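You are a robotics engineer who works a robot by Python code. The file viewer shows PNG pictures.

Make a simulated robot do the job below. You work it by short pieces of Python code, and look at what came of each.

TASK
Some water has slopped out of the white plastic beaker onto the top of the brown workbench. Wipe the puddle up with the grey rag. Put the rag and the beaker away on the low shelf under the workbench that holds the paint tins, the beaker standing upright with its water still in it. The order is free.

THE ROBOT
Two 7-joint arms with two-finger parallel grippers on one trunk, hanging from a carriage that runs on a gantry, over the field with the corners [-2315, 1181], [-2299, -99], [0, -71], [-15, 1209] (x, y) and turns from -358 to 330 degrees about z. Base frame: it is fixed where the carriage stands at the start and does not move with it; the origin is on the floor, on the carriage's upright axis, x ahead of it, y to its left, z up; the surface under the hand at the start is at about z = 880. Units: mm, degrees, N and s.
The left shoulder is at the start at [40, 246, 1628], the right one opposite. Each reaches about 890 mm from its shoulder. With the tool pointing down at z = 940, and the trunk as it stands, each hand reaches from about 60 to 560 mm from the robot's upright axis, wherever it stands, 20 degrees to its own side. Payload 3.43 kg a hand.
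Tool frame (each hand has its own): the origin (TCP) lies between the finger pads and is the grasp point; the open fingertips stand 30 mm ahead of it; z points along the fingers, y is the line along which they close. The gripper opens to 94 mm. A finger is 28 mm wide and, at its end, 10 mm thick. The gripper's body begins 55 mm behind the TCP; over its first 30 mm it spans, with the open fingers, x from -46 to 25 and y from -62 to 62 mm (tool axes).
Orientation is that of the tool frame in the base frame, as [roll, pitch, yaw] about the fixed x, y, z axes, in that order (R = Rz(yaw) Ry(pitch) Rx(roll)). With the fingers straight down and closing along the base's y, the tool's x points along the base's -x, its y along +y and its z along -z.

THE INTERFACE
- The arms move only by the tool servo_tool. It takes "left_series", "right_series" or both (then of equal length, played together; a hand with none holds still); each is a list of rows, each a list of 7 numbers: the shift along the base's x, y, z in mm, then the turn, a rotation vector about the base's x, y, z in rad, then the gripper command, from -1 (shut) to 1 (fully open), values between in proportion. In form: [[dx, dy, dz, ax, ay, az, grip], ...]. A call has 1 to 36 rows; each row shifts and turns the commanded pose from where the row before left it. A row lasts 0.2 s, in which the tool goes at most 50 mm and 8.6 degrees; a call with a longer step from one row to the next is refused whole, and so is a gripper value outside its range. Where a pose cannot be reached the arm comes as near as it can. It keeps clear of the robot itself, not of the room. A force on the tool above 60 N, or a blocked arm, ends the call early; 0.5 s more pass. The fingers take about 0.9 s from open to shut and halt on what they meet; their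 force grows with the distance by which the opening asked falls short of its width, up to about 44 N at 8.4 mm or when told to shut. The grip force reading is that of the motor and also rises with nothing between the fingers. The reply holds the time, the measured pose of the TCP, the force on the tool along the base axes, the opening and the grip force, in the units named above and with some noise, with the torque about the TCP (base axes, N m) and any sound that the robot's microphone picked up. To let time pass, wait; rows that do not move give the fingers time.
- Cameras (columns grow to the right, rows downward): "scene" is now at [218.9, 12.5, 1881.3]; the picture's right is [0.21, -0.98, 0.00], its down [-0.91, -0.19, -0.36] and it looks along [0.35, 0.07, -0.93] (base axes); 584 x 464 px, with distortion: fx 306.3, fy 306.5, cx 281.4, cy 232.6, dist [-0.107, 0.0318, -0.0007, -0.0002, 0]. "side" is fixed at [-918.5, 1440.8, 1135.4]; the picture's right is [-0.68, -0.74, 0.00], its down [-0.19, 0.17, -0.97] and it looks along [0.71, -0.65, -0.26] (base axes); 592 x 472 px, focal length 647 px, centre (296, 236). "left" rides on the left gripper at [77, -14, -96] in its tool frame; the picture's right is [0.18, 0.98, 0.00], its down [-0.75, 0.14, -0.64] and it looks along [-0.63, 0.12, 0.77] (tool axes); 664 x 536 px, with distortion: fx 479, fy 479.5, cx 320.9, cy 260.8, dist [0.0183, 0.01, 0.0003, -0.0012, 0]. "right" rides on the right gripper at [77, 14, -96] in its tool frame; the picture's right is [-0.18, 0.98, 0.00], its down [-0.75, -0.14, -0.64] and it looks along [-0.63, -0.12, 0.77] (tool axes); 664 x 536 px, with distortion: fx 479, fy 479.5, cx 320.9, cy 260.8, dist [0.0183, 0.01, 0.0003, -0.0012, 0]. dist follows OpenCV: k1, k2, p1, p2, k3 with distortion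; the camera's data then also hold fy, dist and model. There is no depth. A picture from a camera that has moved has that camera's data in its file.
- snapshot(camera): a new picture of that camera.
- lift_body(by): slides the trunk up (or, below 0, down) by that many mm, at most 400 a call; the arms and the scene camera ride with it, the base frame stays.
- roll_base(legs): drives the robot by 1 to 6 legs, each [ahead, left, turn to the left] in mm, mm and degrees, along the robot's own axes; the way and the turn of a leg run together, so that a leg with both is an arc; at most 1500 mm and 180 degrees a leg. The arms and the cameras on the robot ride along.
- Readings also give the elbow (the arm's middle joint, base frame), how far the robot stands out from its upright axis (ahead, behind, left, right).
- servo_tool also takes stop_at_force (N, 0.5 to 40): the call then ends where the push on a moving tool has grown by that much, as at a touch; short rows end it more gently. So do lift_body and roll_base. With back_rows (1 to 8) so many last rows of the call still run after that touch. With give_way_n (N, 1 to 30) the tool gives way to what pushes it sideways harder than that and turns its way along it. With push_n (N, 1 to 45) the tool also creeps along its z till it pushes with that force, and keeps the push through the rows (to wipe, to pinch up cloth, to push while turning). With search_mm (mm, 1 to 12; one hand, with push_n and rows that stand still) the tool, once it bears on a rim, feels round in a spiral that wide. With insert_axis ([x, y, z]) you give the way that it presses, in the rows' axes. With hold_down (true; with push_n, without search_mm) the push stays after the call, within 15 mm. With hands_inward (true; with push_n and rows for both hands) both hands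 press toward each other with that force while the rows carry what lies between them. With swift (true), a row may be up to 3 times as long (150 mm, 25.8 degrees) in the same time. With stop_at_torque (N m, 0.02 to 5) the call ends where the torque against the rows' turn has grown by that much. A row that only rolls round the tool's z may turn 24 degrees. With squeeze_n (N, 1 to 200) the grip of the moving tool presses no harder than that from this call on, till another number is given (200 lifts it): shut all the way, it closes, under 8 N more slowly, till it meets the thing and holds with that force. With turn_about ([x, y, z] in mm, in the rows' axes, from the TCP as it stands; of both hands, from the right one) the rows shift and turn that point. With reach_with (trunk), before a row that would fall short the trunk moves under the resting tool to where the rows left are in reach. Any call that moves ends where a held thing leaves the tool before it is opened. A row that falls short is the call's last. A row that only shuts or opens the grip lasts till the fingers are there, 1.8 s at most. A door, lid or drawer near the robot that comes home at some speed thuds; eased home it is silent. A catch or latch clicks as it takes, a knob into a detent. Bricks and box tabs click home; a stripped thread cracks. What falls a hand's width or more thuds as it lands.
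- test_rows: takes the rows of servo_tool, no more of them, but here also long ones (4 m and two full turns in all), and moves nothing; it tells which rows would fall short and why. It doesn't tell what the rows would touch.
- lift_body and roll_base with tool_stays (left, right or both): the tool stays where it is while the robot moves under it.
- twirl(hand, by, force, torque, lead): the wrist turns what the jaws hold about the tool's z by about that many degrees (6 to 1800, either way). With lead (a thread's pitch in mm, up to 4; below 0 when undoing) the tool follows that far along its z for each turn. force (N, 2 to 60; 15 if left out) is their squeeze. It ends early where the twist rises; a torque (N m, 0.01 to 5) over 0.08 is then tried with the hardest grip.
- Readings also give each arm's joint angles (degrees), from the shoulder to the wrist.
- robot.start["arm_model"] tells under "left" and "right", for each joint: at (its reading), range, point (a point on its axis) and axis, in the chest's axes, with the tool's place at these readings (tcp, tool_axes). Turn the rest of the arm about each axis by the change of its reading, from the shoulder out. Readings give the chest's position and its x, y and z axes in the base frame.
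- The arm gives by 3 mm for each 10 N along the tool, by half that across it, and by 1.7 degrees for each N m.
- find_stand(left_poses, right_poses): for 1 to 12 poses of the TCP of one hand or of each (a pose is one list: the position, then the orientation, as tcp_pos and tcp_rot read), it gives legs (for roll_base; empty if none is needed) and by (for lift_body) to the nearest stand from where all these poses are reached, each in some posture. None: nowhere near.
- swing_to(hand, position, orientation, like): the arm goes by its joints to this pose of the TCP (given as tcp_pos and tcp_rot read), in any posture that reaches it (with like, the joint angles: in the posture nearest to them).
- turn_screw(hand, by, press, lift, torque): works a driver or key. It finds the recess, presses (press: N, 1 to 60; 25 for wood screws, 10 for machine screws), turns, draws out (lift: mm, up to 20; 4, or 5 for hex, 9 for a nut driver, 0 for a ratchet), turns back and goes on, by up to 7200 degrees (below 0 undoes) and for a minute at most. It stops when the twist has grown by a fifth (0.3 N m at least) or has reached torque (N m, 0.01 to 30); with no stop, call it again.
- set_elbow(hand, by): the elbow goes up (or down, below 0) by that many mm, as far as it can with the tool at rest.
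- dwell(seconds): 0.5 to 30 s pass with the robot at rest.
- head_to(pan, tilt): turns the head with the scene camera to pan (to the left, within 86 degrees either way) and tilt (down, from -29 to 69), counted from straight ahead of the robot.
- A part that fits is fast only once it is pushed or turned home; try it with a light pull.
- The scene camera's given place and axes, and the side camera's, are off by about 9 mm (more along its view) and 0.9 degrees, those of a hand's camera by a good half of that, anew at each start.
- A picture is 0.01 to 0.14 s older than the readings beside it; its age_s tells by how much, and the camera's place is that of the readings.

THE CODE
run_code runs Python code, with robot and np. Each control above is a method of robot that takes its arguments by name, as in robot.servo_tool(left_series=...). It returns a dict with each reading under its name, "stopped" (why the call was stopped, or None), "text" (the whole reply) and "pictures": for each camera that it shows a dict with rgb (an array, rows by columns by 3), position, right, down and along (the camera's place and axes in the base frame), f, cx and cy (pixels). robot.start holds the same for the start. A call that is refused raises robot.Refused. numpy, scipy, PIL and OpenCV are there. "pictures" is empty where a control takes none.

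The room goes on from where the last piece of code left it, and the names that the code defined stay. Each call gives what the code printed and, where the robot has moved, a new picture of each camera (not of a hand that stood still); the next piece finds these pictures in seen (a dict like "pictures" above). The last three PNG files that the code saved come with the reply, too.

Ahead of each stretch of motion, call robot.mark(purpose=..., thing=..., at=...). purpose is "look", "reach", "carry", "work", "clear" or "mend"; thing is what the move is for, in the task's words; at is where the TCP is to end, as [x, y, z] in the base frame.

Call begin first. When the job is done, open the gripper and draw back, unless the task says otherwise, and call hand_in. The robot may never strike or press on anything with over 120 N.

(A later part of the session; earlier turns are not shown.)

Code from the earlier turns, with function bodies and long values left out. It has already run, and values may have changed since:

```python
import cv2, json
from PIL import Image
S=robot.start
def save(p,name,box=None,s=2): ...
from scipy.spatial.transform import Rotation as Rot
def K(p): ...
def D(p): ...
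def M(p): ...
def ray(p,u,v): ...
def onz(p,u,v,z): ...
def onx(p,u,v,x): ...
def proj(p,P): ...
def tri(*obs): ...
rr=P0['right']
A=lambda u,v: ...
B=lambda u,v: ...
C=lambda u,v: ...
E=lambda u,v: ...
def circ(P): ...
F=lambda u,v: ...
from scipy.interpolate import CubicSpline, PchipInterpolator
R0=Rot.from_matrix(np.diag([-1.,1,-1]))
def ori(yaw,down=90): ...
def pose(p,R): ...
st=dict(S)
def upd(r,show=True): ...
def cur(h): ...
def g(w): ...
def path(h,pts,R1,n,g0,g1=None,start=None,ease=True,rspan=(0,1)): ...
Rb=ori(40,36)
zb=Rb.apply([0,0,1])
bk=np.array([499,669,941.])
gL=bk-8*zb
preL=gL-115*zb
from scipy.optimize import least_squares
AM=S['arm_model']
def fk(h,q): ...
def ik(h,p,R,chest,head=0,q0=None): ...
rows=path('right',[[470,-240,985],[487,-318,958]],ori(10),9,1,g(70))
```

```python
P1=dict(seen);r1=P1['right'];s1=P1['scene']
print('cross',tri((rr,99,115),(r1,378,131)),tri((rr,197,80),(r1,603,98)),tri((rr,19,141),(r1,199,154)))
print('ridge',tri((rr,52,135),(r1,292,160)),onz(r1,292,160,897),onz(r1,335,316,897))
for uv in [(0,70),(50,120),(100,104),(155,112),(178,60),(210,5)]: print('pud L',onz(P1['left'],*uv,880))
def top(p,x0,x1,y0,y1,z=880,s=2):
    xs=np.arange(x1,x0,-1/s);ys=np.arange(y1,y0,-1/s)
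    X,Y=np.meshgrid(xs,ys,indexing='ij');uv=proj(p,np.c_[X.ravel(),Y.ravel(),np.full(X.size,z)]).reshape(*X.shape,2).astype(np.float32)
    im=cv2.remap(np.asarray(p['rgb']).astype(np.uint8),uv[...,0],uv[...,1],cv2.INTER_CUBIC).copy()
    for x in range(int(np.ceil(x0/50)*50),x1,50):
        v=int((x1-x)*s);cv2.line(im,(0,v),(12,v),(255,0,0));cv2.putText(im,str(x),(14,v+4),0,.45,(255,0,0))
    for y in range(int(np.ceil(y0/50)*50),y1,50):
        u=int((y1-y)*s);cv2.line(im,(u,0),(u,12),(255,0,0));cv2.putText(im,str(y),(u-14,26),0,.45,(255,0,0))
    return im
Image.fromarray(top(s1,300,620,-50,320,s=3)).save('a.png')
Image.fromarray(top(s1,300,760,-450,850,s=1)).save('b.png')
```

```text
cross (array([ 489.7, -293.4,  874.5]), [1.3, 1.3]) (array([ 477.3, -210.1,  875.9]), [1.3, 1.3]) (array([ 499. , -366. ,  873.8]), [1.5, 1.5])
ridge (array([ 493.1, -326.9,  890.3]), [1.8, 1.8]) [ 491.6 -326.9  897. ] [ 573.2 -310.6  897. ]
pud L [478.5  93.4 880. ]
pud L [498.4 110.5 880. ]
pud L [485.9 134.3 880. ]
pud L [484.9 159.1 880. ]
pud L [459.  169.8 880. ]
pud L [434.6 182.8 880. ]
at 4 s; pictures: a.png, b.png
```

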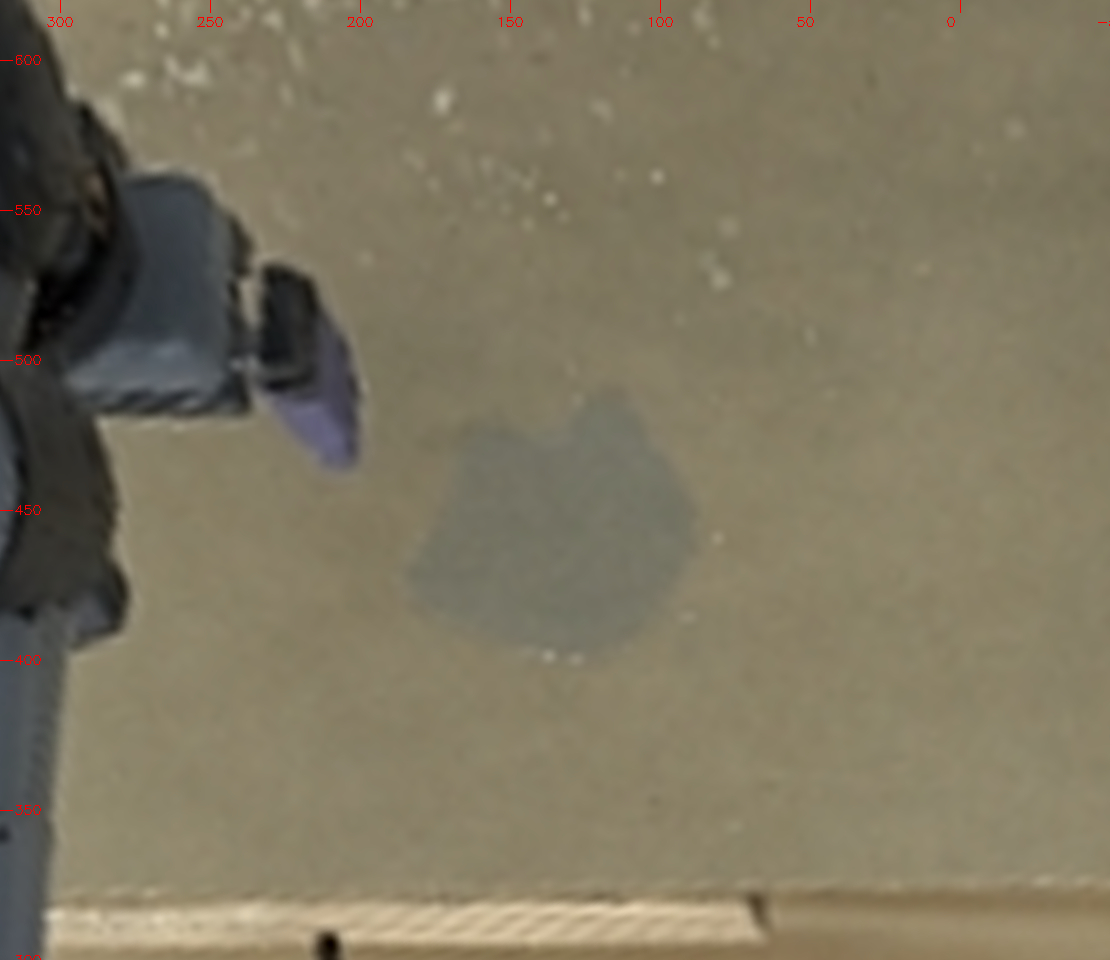

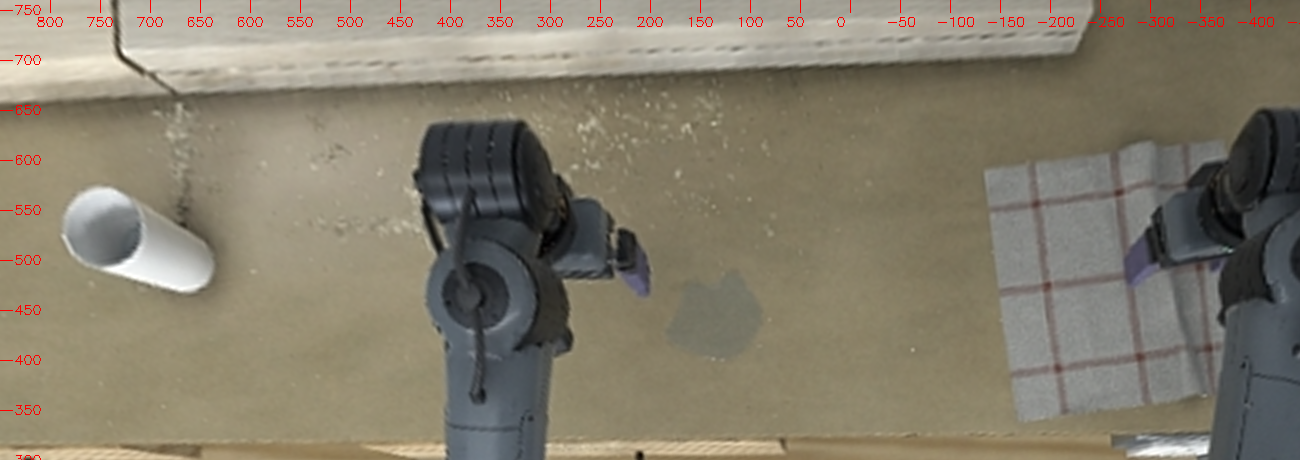

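```python
robot.mark(purpose='reach',thing='grey rag',at=[487,-320,909])
G=g(70)
rows=[[0,-2,-15,0,0,0,G],[0,-1,-15,0,0,0,G],[0,0,-10,0,0,0,G]]+[[0,0,-3,0,0,0,G]]*7
r=upd(robot.servo_tool(right_series=rows,stop_at_force=3),False)
print(r['stopped'],r['right_tcp_pos'],r['right_wrist_force'])
save(r['pictures']['right'],'a.png',s=1) if 'right' in r['pictures'] else None
if r['stopped']:
    r=upd(robot.servo_tool(right_series=[[0,0,0,0,0,0,-1]]*2,push_n=3))
```

```text
stopped in row 7 (right hand): the force on the tool changed by as much as was asked; the commanded pose now lies on the row's line, as far along as the tool got [486.4, -322.8, 911.1] [0.3, 0.0, 0.9]
time_s: 9.5
left_tcp_pos: [458.3, 232.4, 1000.5]
left_tcp_rot: [-180.0, 0.0, 180.0]
left_wrist_force: [-0.2, -1.0, 0.7]
left_mean force: [0.27, 0.0, 0.19]
left_ft_torque: [-0.06, 0.0, 0.02]
left_gripper_width: 94.0
left_grasp_force: 0.0
left_joint angles: [4.6, 0.7, -3.4, 96.4, 5.0, -101.0, -1.6]
left_elbow: [96.9, 246.7, 1153.8]
right_tcp_pos: [486.9, -322.2, 912.2]
right_tcp_rot: [180.0, 0.0, -169.9]
right_wrist_force: [-0.3, 0.3, 2.5]
right_mean force: [-0.17, 0.43, 3.22]
right_ft_torque: [0.0, -0.01, -0.01]
right_gripper_width: 7.3
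right_grasp_force: 25.3
right_joint angles: [11.0, 3.0, 10.4, 73.9, -10.9, -85.2, -9.9]
right_elbow: [133.7, -270.5, 1158.6]
right joints allow a turn about the tool's z of: [240.0, -300.0]
trunk travel left (down, up): [-641.0, 140.0]
robot x, y, heading: [-1.8, -0.3, 0.2]
stands out: [535.0, 94.0, 305.0, 374.0]
chest position: [-0.2, -0.5, 1488.5]
chest axes: [[1.0, 0.0, 0.0001], [0.0, 1.0, -0.0001], [-0.0001, 0.0001, 1.0]]
head pan, tilt: [11.8, 68.8]
at 10 s; pictures: scene, right, side
```

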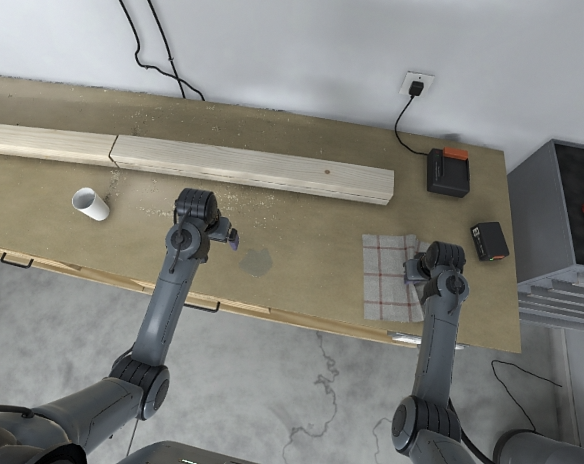

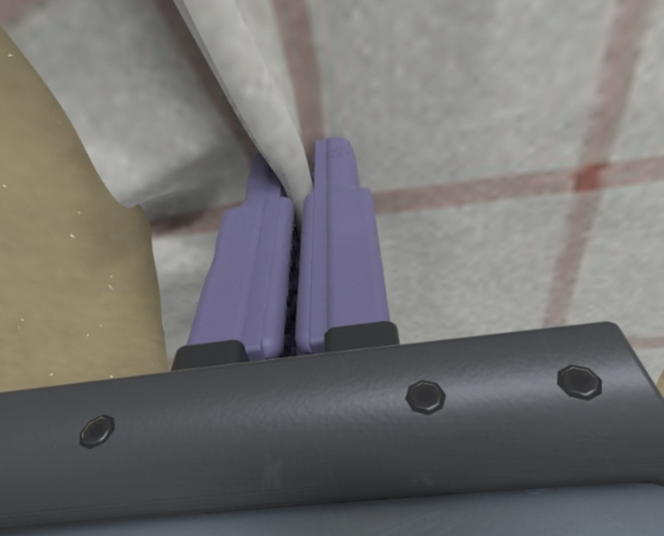

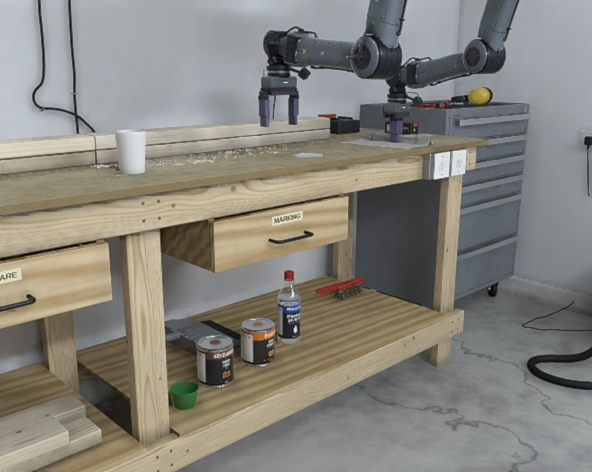

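```python
def brief(r,h='right'):
    print(r['stopped'],{k:r[k] for k in r if k.startswith(h+'_')},r.get('chest position'),r.get('robot x, y, heading'))
    for l in r['text'].split('\n'):
        if 'sound' in l or 'heard' in l or 'micro' in l: print(l)
rows=path('right',[[484,-305,1010],[470,-245,1080]],None,9,-1)
t=robot.test_rows(right_series=rows);print(t['text'])
print(ik('right',[470,-245,1080],ori(10),np.array(st['chest position']),q0=st['right_joint angles']))
robot.mark(purpose='carry',thing='grey rag',at=[470,5,1080])
r=upd(robot.servo_tool(right_series=rows),False);brief(r)
if not r['stopped'] and r['right_gripper_width']>1:
    r=upd(robot.roll_base(legs=[[-4,250,0]]))
```

```text
every row is in reach
(0.0, array([   9.4,   -3. ,    3.7,  103.5,   -9.1, -112.9,   -4.8]), array([ 125.7, -231.2, 1159.7]), array([ 470., -245., 1270.]))
None {'right_tcp_pos': [469.7, -247.0, 1079.4], 'right_tcp_rot': [-179.9, 0.0, -169.9], 'right_wrist_force': [0.4, 0.2, 0.0], 'right_ft_torque': [0.03, 0.03, -0.02], 'right_gripper_width': 7.2, 'right_grasp_force': 25.5, 'right_joint angles': [65.4, 43.5, -80.1, 94.0, -83.7, -18.1, 128.0], 'right_elbow': [283.6, -455.5, 1380.3]} [0.2, 0.7, 1489.0] [-1.8, -0.3, 0.2]
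time_s: 16.6
left_tcp_pos: [453.8, 483.1, 1001.6]
left_tcp_rot: [-180.0, 0.0, -179.8]
left_wrist_force: [0.5, 0.2, -0.3]
left_ft_torque: [0.01, 0.01, -0.01]
left_gripper_width: 94.0
left_grasp_force: 0.1
left_joint angles: [4.6, 0.7, -3.4, 96.3, 5.0, -100.9, -1.6]
left_elbow: [91.5, 496.5, 1156.3]
right_tcp_pos: [466.9, 4.1, 1079.2]
right_tcp_rot: [180.0, 0.1, -169.8]
right_wrist_force: [-0.2, -0.9, -0.7]
right_ft_torque: [0.02, 0.02, 0.01]
right_gripper_width: 7.2
right_grasp_force: 25.6
right_joint angles: [65.4, 43.4, -80.1, 94.0, -83.8, -18.1, 128.0]
right_elbow: [283.8, -208.6, 1383.9]
trunk travel left (down, up): [-642.0, 139.0]
robot x, y, heading: [-3.1, 245.8, 0.2]
stands out: [552.0, 94.0, 305.0, 532.0]
chest position: [-5.7, 246.5, 1489.4]
chest axes: [[1.0, 0.0031, 0.0], [-0.0031, 1.0, 0.0001], [0.0, -0.0001, 1.0]]
head pan, tilt: [11.8, 68.8]
at 17 s; pictures: scene, right, left, side
```

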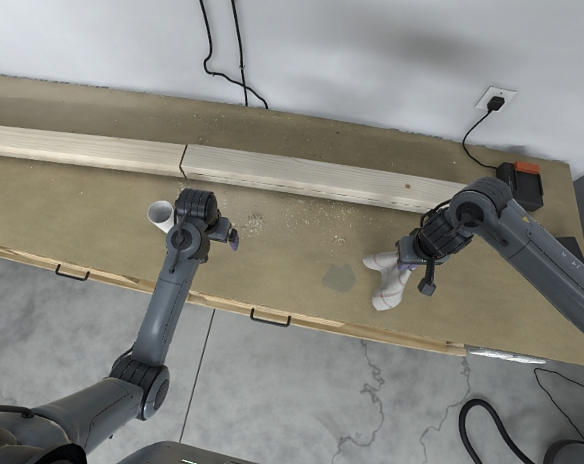

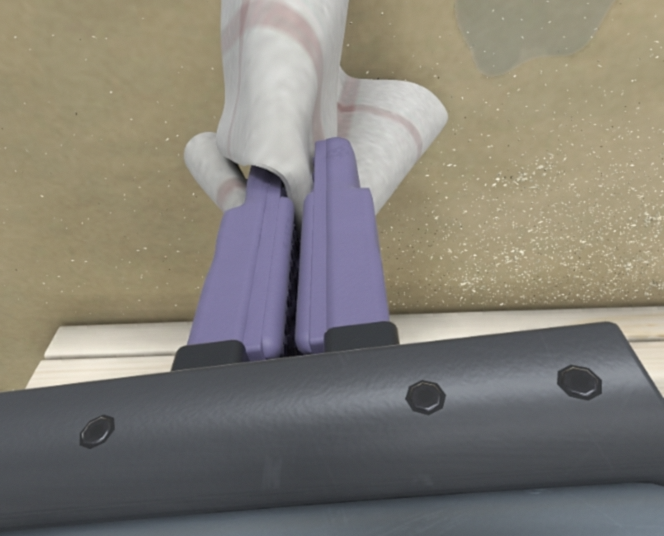

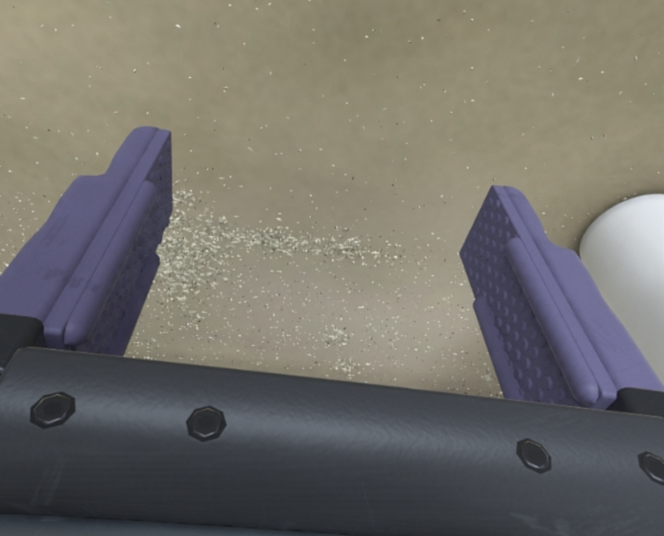

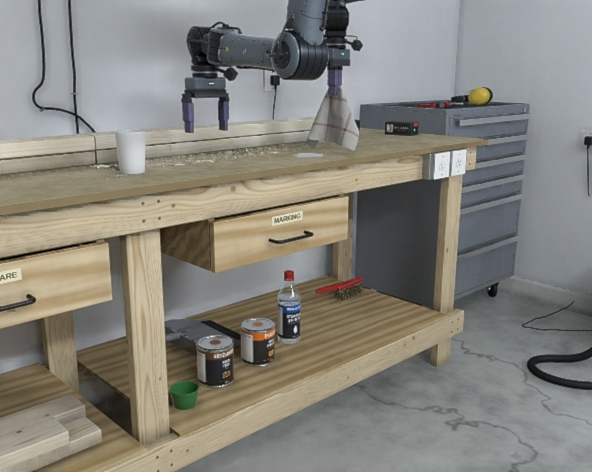

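```python
P2=dict(seen)
for uv in [(458,10),(490,75),(530,57),(575,52),(610,5)]: print('pud R',onz(P2['right'],*uv,880))
robot.mark(purpose='carry',thing='grey rag',at=[450,92,914])
rows=path('right',[[457,45,1000],[450,88,935]],None,9,-1)
r=upd(robot.servo_tool(right_series=rows),False);brief(r)
r=upd(robot.servo_tool(right_series=[[0,0.5,-4,0,0,0,-1]]*7,stop_at_force=3),False);brief(r)
```

```text
pud R [453.6  80.2 880. ]
pud R [489.3 106.  880. ]
pud R [479.2 127.2 880. ]
pud R [476.8 152.6 880. ]
pud R [452.6 163.3 880. ]
None {'right_tcp_pos': [450.0, 89.1, 935.5], 'right_tcp_rot': [180.0, 0.0, -169.8], 'right_wrist_force': [0.4, -0.2, -0.2], 'right_ft_torque': [0.03, 0.01, 0.02], 'right_gripper_width': 7.2, 'right_grasp_force': 25.4, 'right_joint angles': [60.7, 27.3, -97.7, 77.2, -62.9, -20.4, 126.8], 'right_elbow': [308.3, -123.6, 1331.2]} [-5.7, 246.8, 1489.1] [-3.1, 246.2, 0.2]
stopped in row 7 (right hand): the force on the tool changed by as much as was asked; the commanded pose now lies on the row's line, as far along as the tool got {'right_tcp_pos': [451.2, 90.4, 915.4], 'right_tcp_rot': [-179.9, 0.0, -169.8], 'right_wrist_force': [0.8, -0.5, 2.5], 'right_ft_torque': [0.01, 0.02, 0.05], 'right_gripper_width': 7.2, 'right_grasp_force': 25.1, 'right_joint angles': [59.0, 25.5, -98.1, 73.2, -60.8, -20.3, 124.5], 'right_elbow': [307.5, -112.9, 1319.9]} [-5.6, 246.8, 1489.0] [-3.1, 246.3, 0.2]
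at 21 s; pictures: scene, right, side
```

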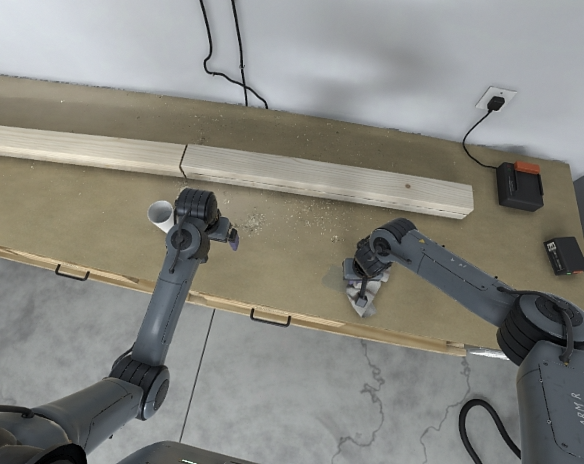

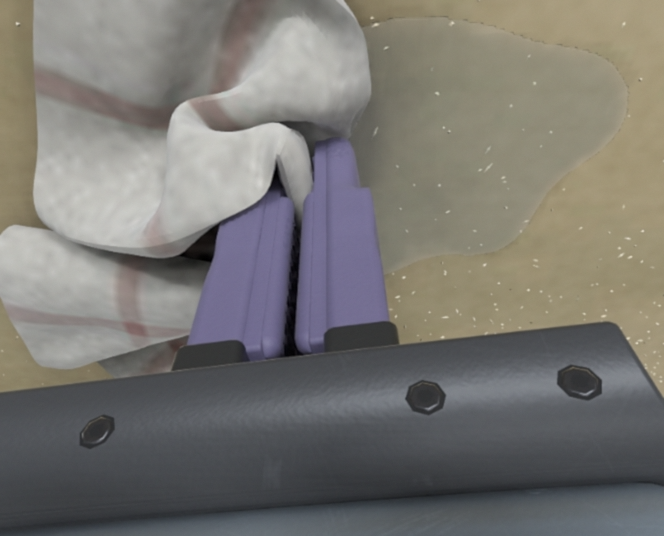

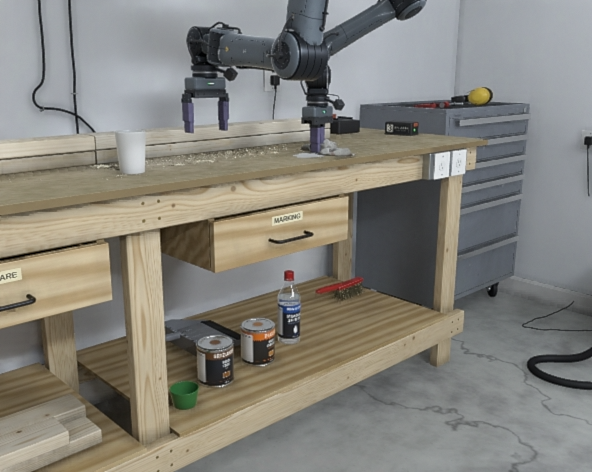

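```python
robot.mark(purpose='work',thing='puddle',at=[420,85,914])
z=st['right_tcp_pos'][2]
rows=path('right',[[451,185,z],[446,205,z],[433,211,z],[421,200,z],[418,180,z],[418,85,z]],None,24,-1,ease=False)
r=upd(robot.servo_tool(right_series=rows,push_n=5),False);brief(r)
```

```text
None {'right_tcp_pos': [417.6, 86.6, 911.6], 'right_tcp_rot': [179.9, 0.0, -169.7], 'right_wrist_force': [-0.2, 1.3, 5.5], 'right_ft_torque': [0.01, -0.04, 0.01], 'right_gripper_width': 7.0, 'right_grasp_force': 25.0, 'right_joint angles': [54.7, 29.4, -94.5, 80.0, -61.4, -25.7, 125.0], 'right_elbow': [288.7, -137.1, 1309.3]} [-5.5, 247.0, 1489.1] [-3.1, 246.2, 0.2]
at 26 s; pictures: scene, right, side
```

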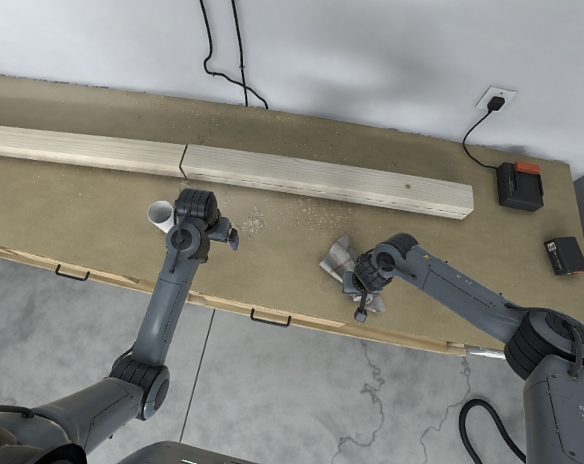

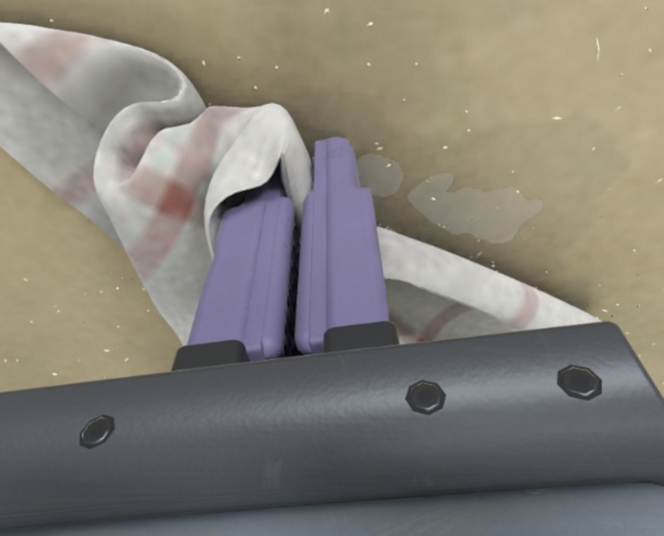

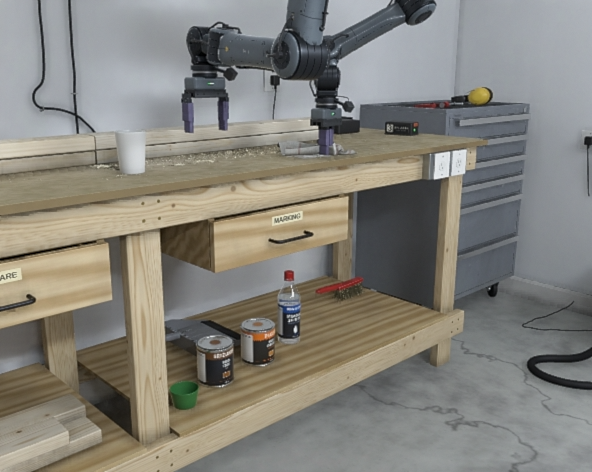

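```python
for uv in [(380,175),(410,195),(445,175),(500,240),(540,205)]: print('left over',onz(seen['right'],*uv,880))
robot.mark(purpose='work',thing='puddle',at=[484,75,912])
z=st['right_tcp_pos'][2]
rows=path('right',[[426,100,z],[430,185,z],[438,205,z],[455,212,z],[474,204,z],[481,182,z],[484,75,z]],None,28,-1,ease=False)
r=upd(robot.servo_tool(right_series=rows,push_n=5),False);brief(r)
```

```text
left over [413.1 105.4 880. ]
left over [420.3 115.4 880. ]
left over [413.3 125.2 880. ]
left over [438.4 147.8 880. ]
left over [424.4 157.2 880. ]
None {'right_tcp_pos': [484.8, 75.6, 910.9], 'right_tcp_rot': [179.7, 0.2, -169.7], 'right_wrist_force': [0.9, 2.5, 4.9], 'right_ft_torque': [0.04, -0.02, 0.0], 'right_gripper_width': 7.0, 'right_grasp_force': 25.1, 'right_joint angles': [55.7, 23.9, -89.6, 63.6, -62.5, -21.0, 114.3], 'right_elbow': [300.1, -105.5, 1308.1]} [-5.5, 246.9, 1489.1] [-3.1, 246.2, 0.2]
at 32 s; pictures: scene, right, side
```

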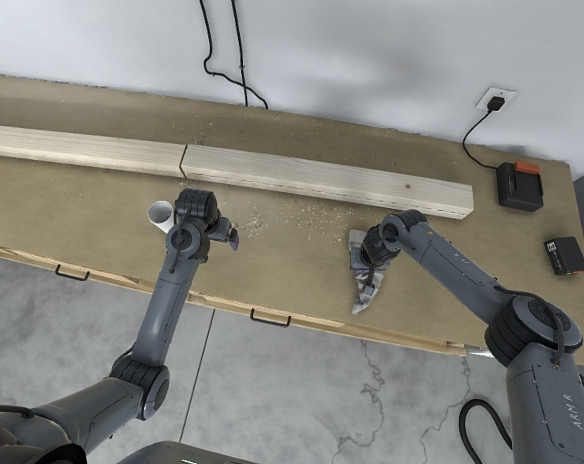

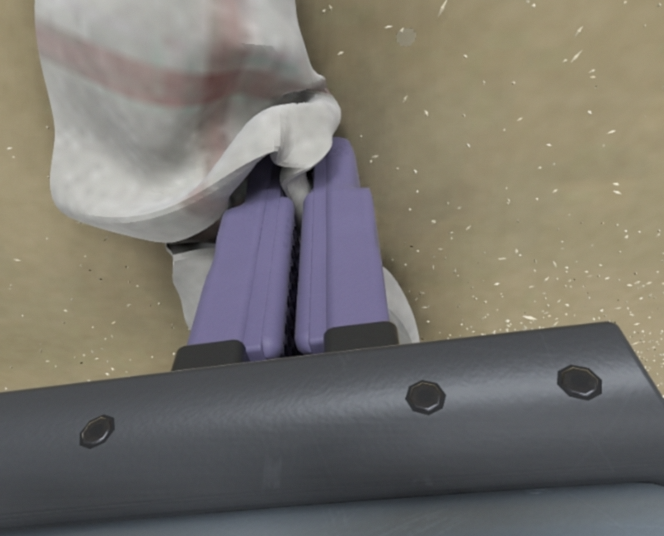

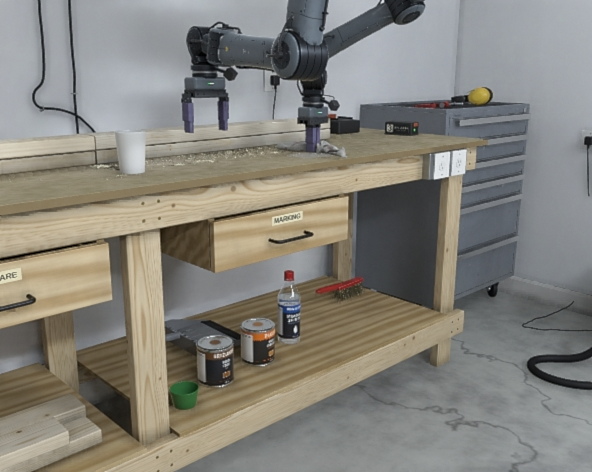

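```python
print(onz(seen['right'],406,37,880),onz(seen['right'],406,0,880))
def avg(cam,n=6):
    ps=[robot.snapshot(camera=cam)['pictures'][cam] for _ in range(n)]
    p=dict(ps[-1]);p['rgb']=np.mean([q['rgb'] for q in ps],0);
    for k in('position','right','down','along'): p[k]=np.mean([q[k] for q in ps],0)
    return p
s=avg('scene',4)
Image.fromarray(top(s,300,620,-50,320,s=3)).save('a.png')
save(avg('side',4),'b.png',(250,120,380,180),8)
Image.fromarray(top(seen['right'],380,600,0,250,s=4)).save('c.png')
```

```text
[439.7  97.7 880. ] [431.4  96.7 880. ]
at 32 s; pictures: a.png, b.png, c.png
```

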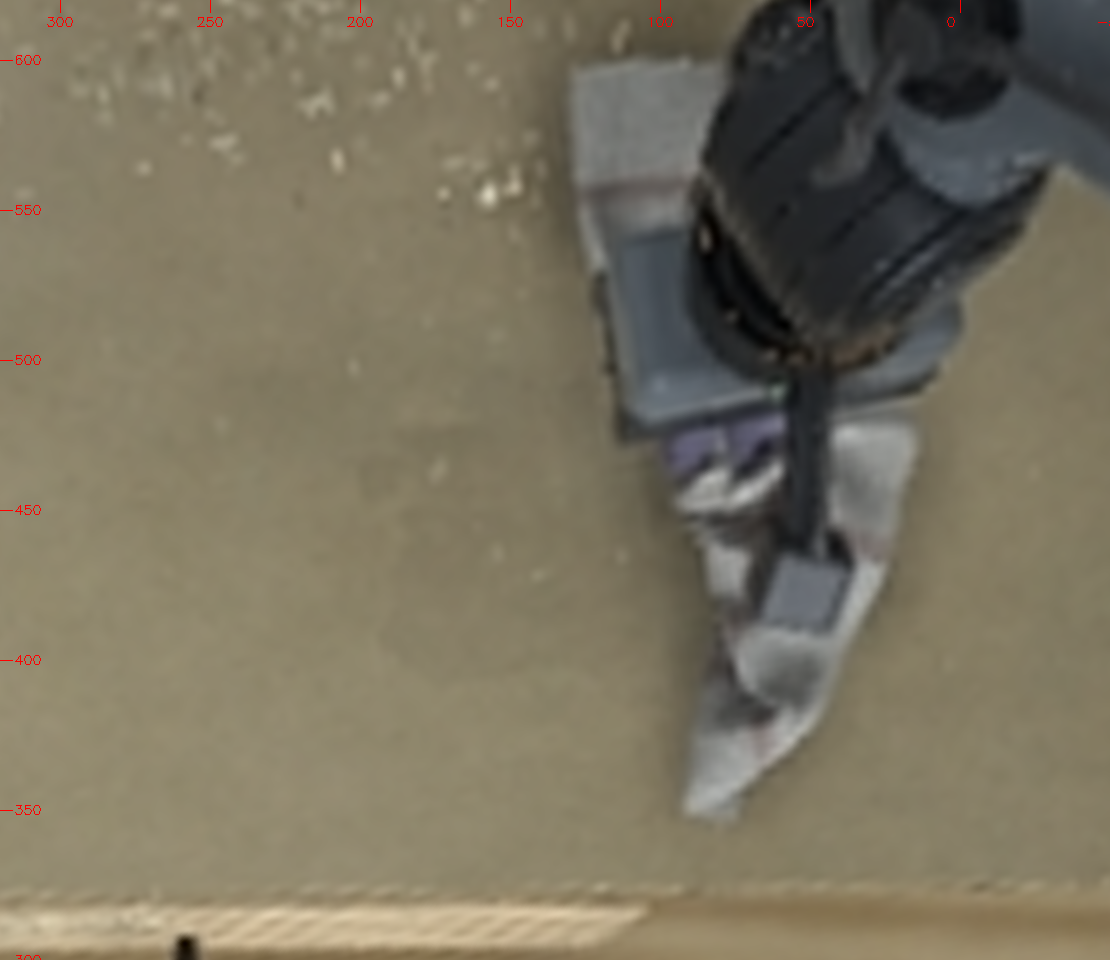

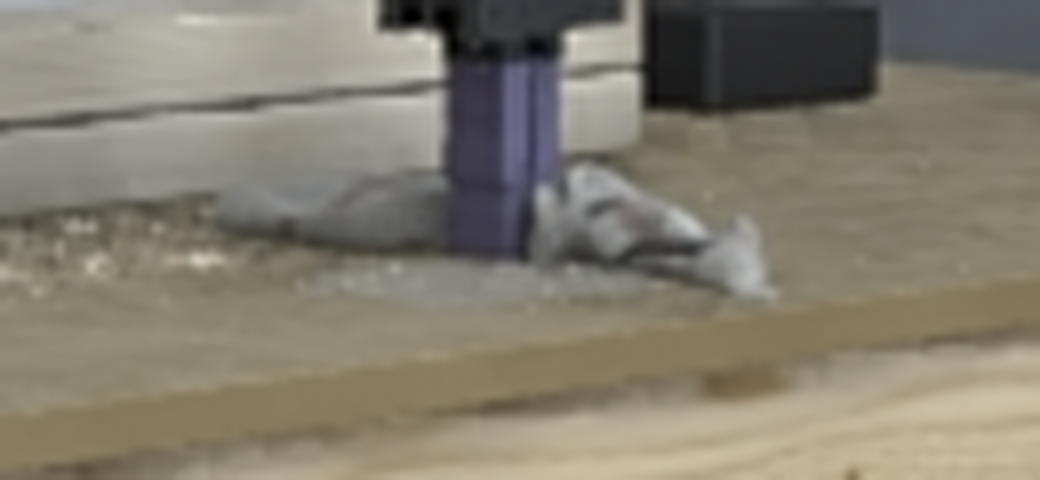

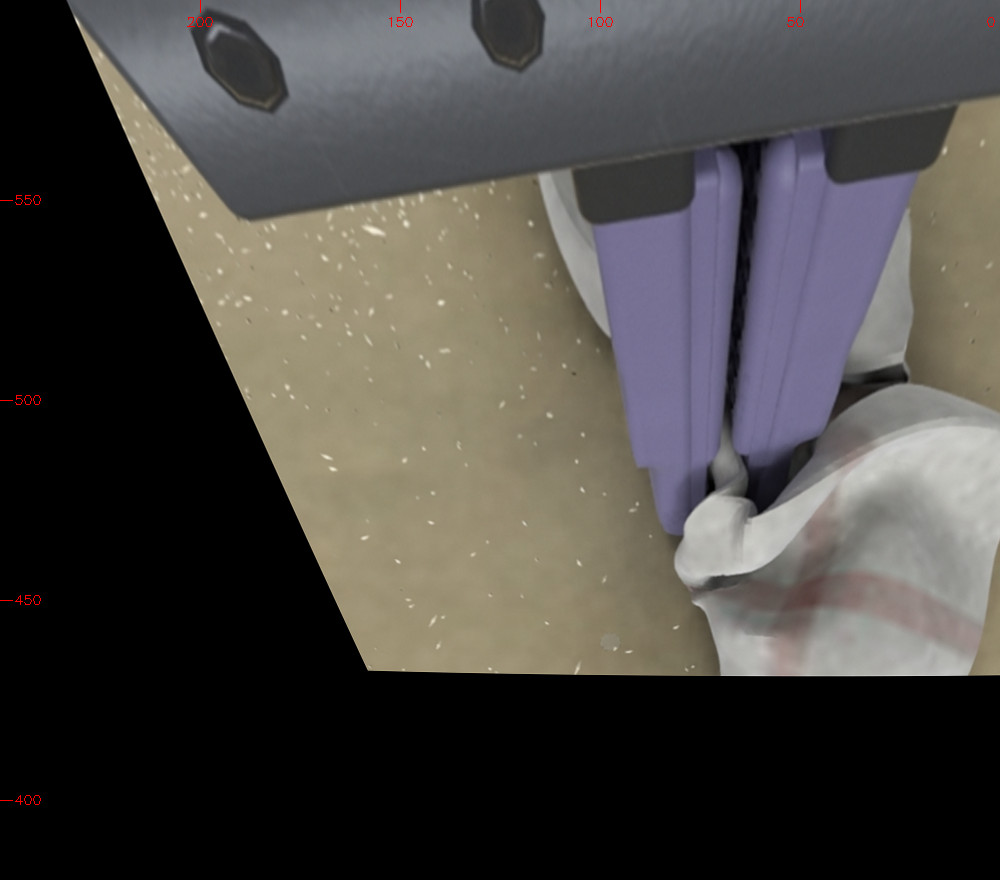

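```python
robot.mark(purpose='work',thing='puddle',at=[425,50,911])
z=st['right_tcp_pos'][2]
rows=path('right',[[468,85,z],[458,110,z],[456,185,z],[448,203,z],[435,206,z],[426,188,z],[425,50,z]],None,26,-1,ease=False)
r=upd(robot.servo_tool(right_series=rows,push_n=4),False);brief(r)
s=avg('scene',4)
Image.fromarray(top(s,300,620,-50,320,s=3)).save('a.png')
save(avg('side',4),'b.png',(250,120,380,180),8)
```

```text
None {'right_tcp_pos': [423.8, 49.2, 912.1], 'right_tcp_rot': [179.7, 0.1, -169.7], 'right_wrist_force': [0.0, 1.5, 3.6], 'right_ft_torque': [-0.01, -0.02, 0.01], 'right_gripper_width': 7.0, 'right_grasp_force': 25.2, 'right_joint angles': [49.6, 33.9, -85.5, 79.6, -63.4, -28.2, 117.4], 'right_elbow': [267.3, -159.8, 1296.5]} [-5.6, 247.0, 1489.1] [-3.1, 246.2, 0.2]
at 38 s; pictures: scene, right, side, a.png, b.png
```

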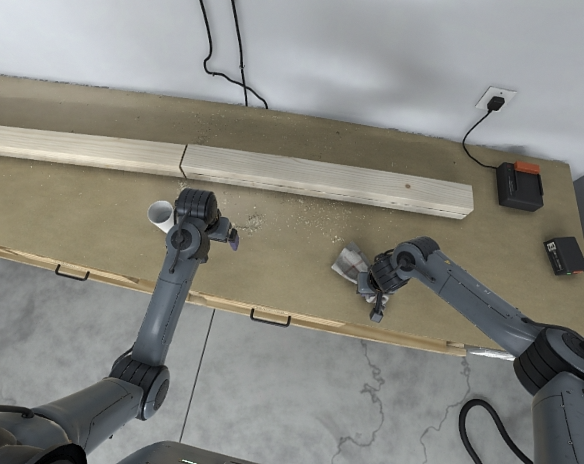

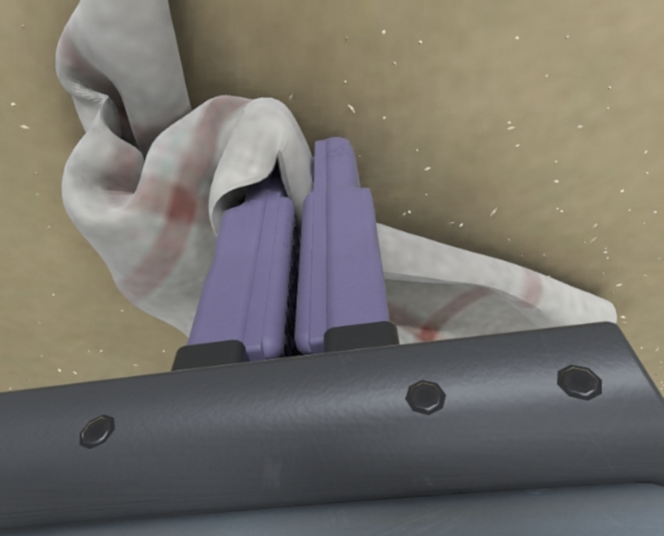

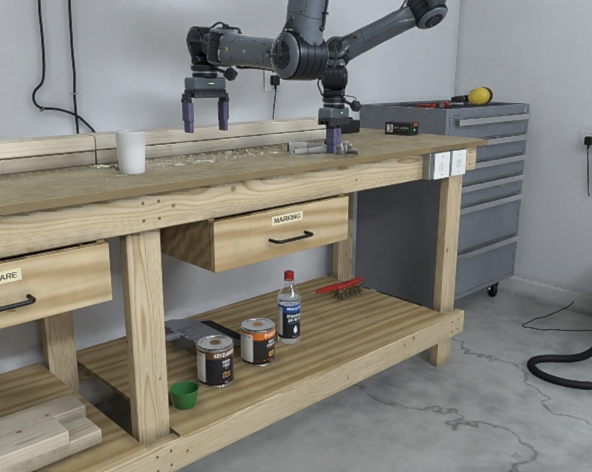

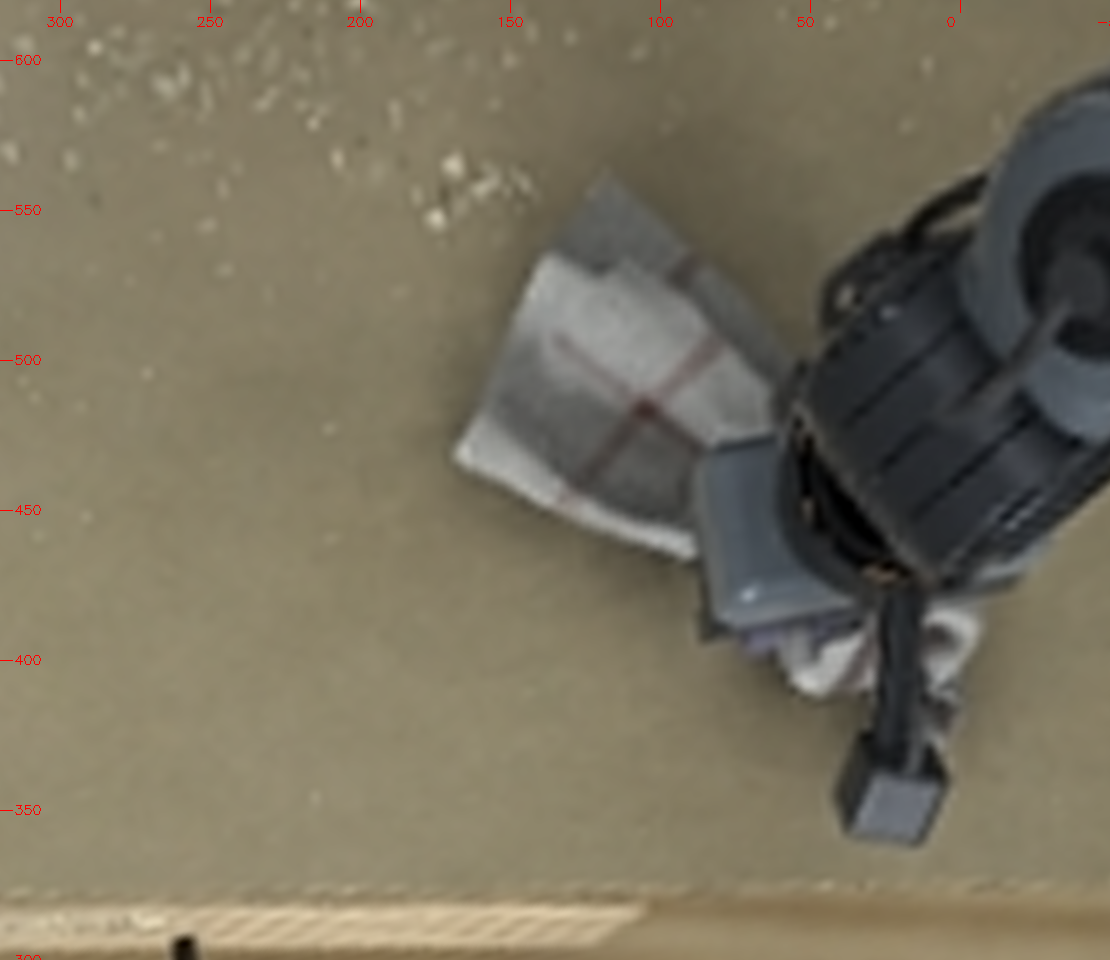

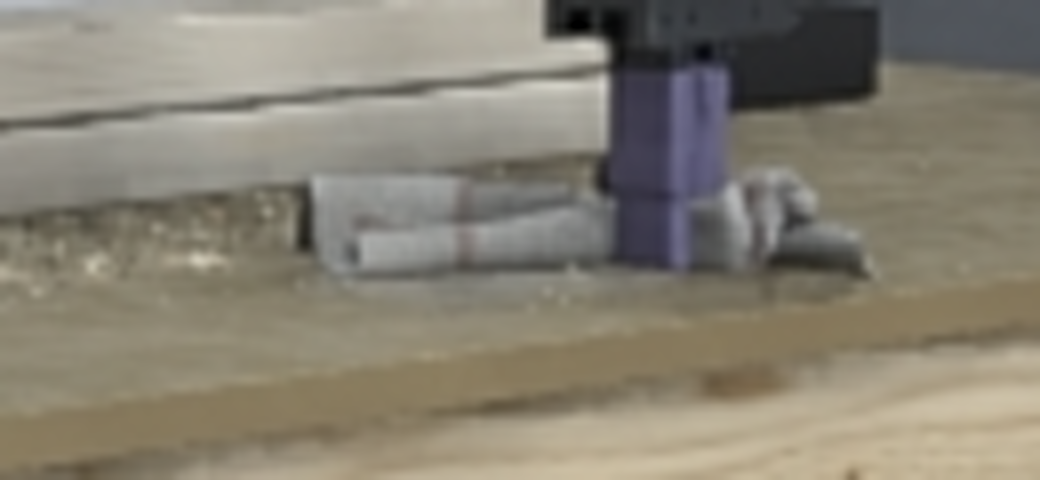

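```python
Rb=ori(20,36); zb=Rb.apply([0,0,1]); bk=np.array([499,669,941.])
gL=bk-8*zb; preL=gL-115*zb
rl=path('left',[[418,555,1012],preL],Rb,13,1)
rr_=path('right',[[418,42,975],[385,15,1045]],None,13,-1)
print(robot.test_rows(left_series=rl,right_series=rr_)['text'])
robot.mark(purpose='reach',thing='white plastic beaker',at=[float(x) for x in gL])
r=upd(robot.servo_tool(left_series=rl,right_series=rr_))
```

```text
every row is in reach
time_s: 41.1
left_tcp_pos: [403.4, 635.4, 1014.0]
left_tcp_rot: [179.9, 53.9, -160.1]
left_wrist_force: [-0.4, 0.8, 0.6]
left_ft_torque: [-0.03, -0.01, 0.02]
left_gripper_width: 94.0
left_grasp_force: 0.1
left_joint angles: [-26.8, 0.8, 12.0, 113.6, 5.0, -34.4, 7.6]
left_elbow: [-92.8, 502.8, 1170.8]
right_tcp_pos: [385.0, 13.0, 1043.4]
right_tcp_rot: [-180.0, -0.1, -169.8]
right_wrist_force: [-0.4, -0.3, -0.2]
right_ft_torque: [0.02, 0.01, 0.0]
right_gripper_width: 7.1
right_grasp_force: 25.8
right_joint angles: [68.8, 48.6, -96.5, 109.1, -72.9, -20.4, 138.2]
right_elbow: [265.6, -233.3, 1396.4]
left joints allow a turn about the tool's z of: [230.0, -40.0]
right joints allow a turn about the tool's z of: [30.0, -320.0]
trunk travel left (down, up): [-642.0, 139.0]
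robot x, y, heading: [-3.1, 246.2, 0.2]
stands out: [476.0, 153.0, 451.0, 551.0]
chest position: [-5.8, 246.8, 1489.4]
chest axes: [[1.0, 0.0031, 0.0], [-0.0031, 1.0, 0.0], [0.0, 0.0, 1.0]]
head pan, tilt: [11.8, 68.8]
at 41 s; pictures: scene, right, left, side
```

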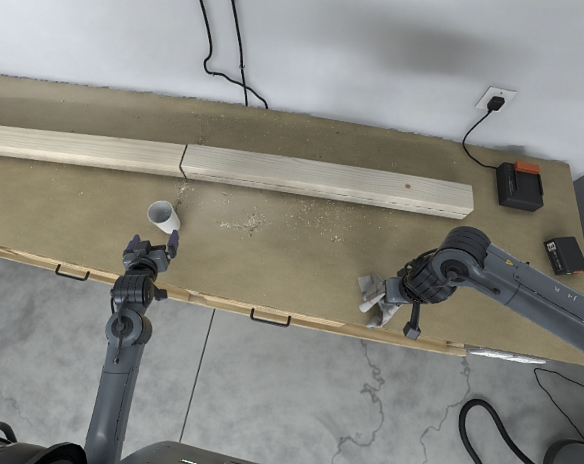

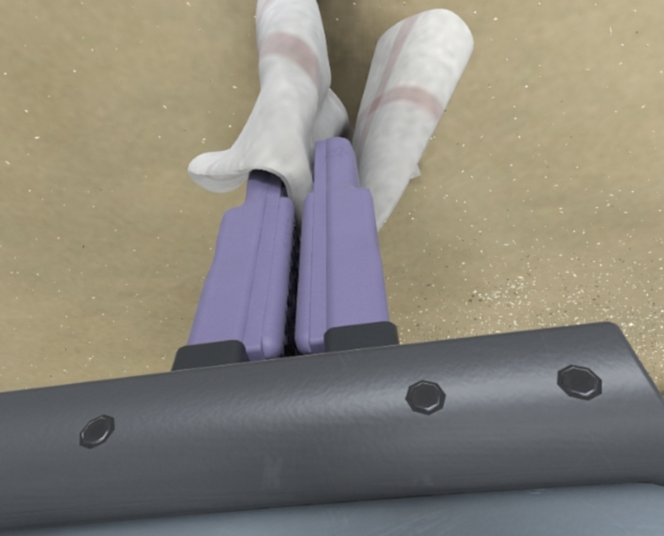

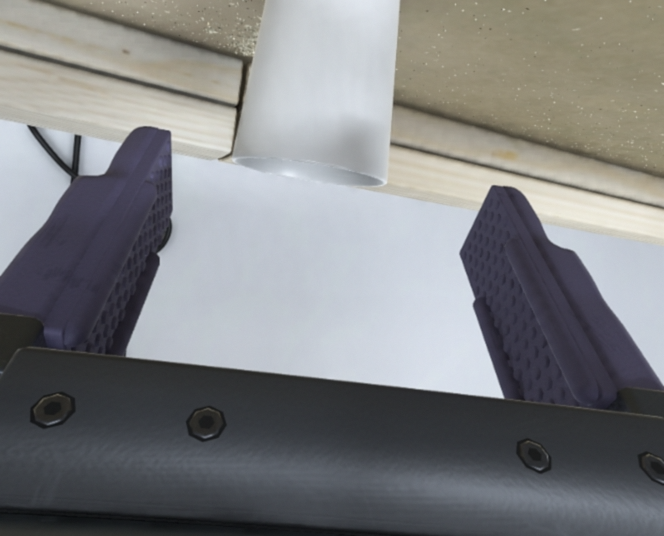

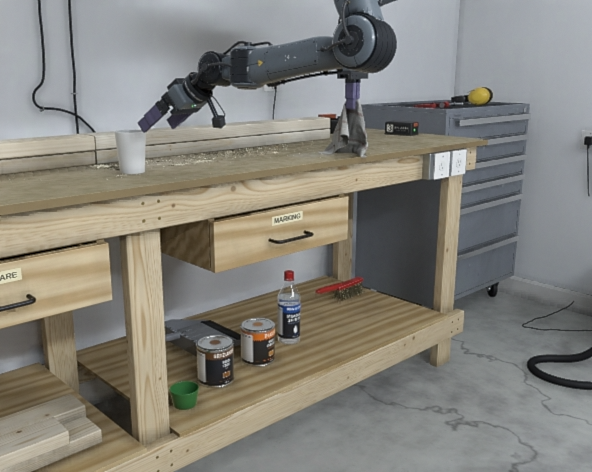

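```python
s3=avg('scene',4);l3=avg('left',3);r3=avg('right',3);d3=avg('side',4)
Image.fromarray(np.hstack([top(s3,330,580,0,260,s=2.5),top(r3,330,580,0,260,s=2.5)])).save('a.png')
save(d3,'b.png',(100,90,380,190),5)
save(s3,'c.png',(135,190,195,270),12)
o,d1=ray(l3,231,159);_,d2=ray(l3,388,182);ang=np.arccos(d1@d2);dm=(d1+d2);dm/=np.linalg.norm(dm)
print('rim by size',o+dm*37/np.sin(ang/2))
print(tri((l3,309.5,170.5),(s3,160,212)),tri((l3,309.5,170.5),C(141,144)))
print('base P2',circ(np.array([onz(P2['left'],*uv,880) for uv in [(581,250),(587,228),(605,208),(630,197),(660,194)]])))
print('finger mid check',proj(l3,cur('left')[0]+cur('left')[1].apply([[0,47,30],[0,-47,30],[14,47,30],[14,-47,30],[-14,47,30],[-14,-47,30]])))
```

```text
rim by size [503.5 672.7 981.4]
(array([492.7, 666.4, 982.5]), [1.2, 1.2]) (array([509.3, 675. , 981.2]), [0.5, 0.5])
base P2 (array([503. , 669.9]), np.float64(51.82002388175696))
finger mid check [[470.  212. ]
 [165.4 163. ]
 [488.  173.4]
 [164.2 117.7]
 [454.1 246.4]
 [166.5 202.9]]
at 42 s; pictures: a.png, b.png, c.png
```

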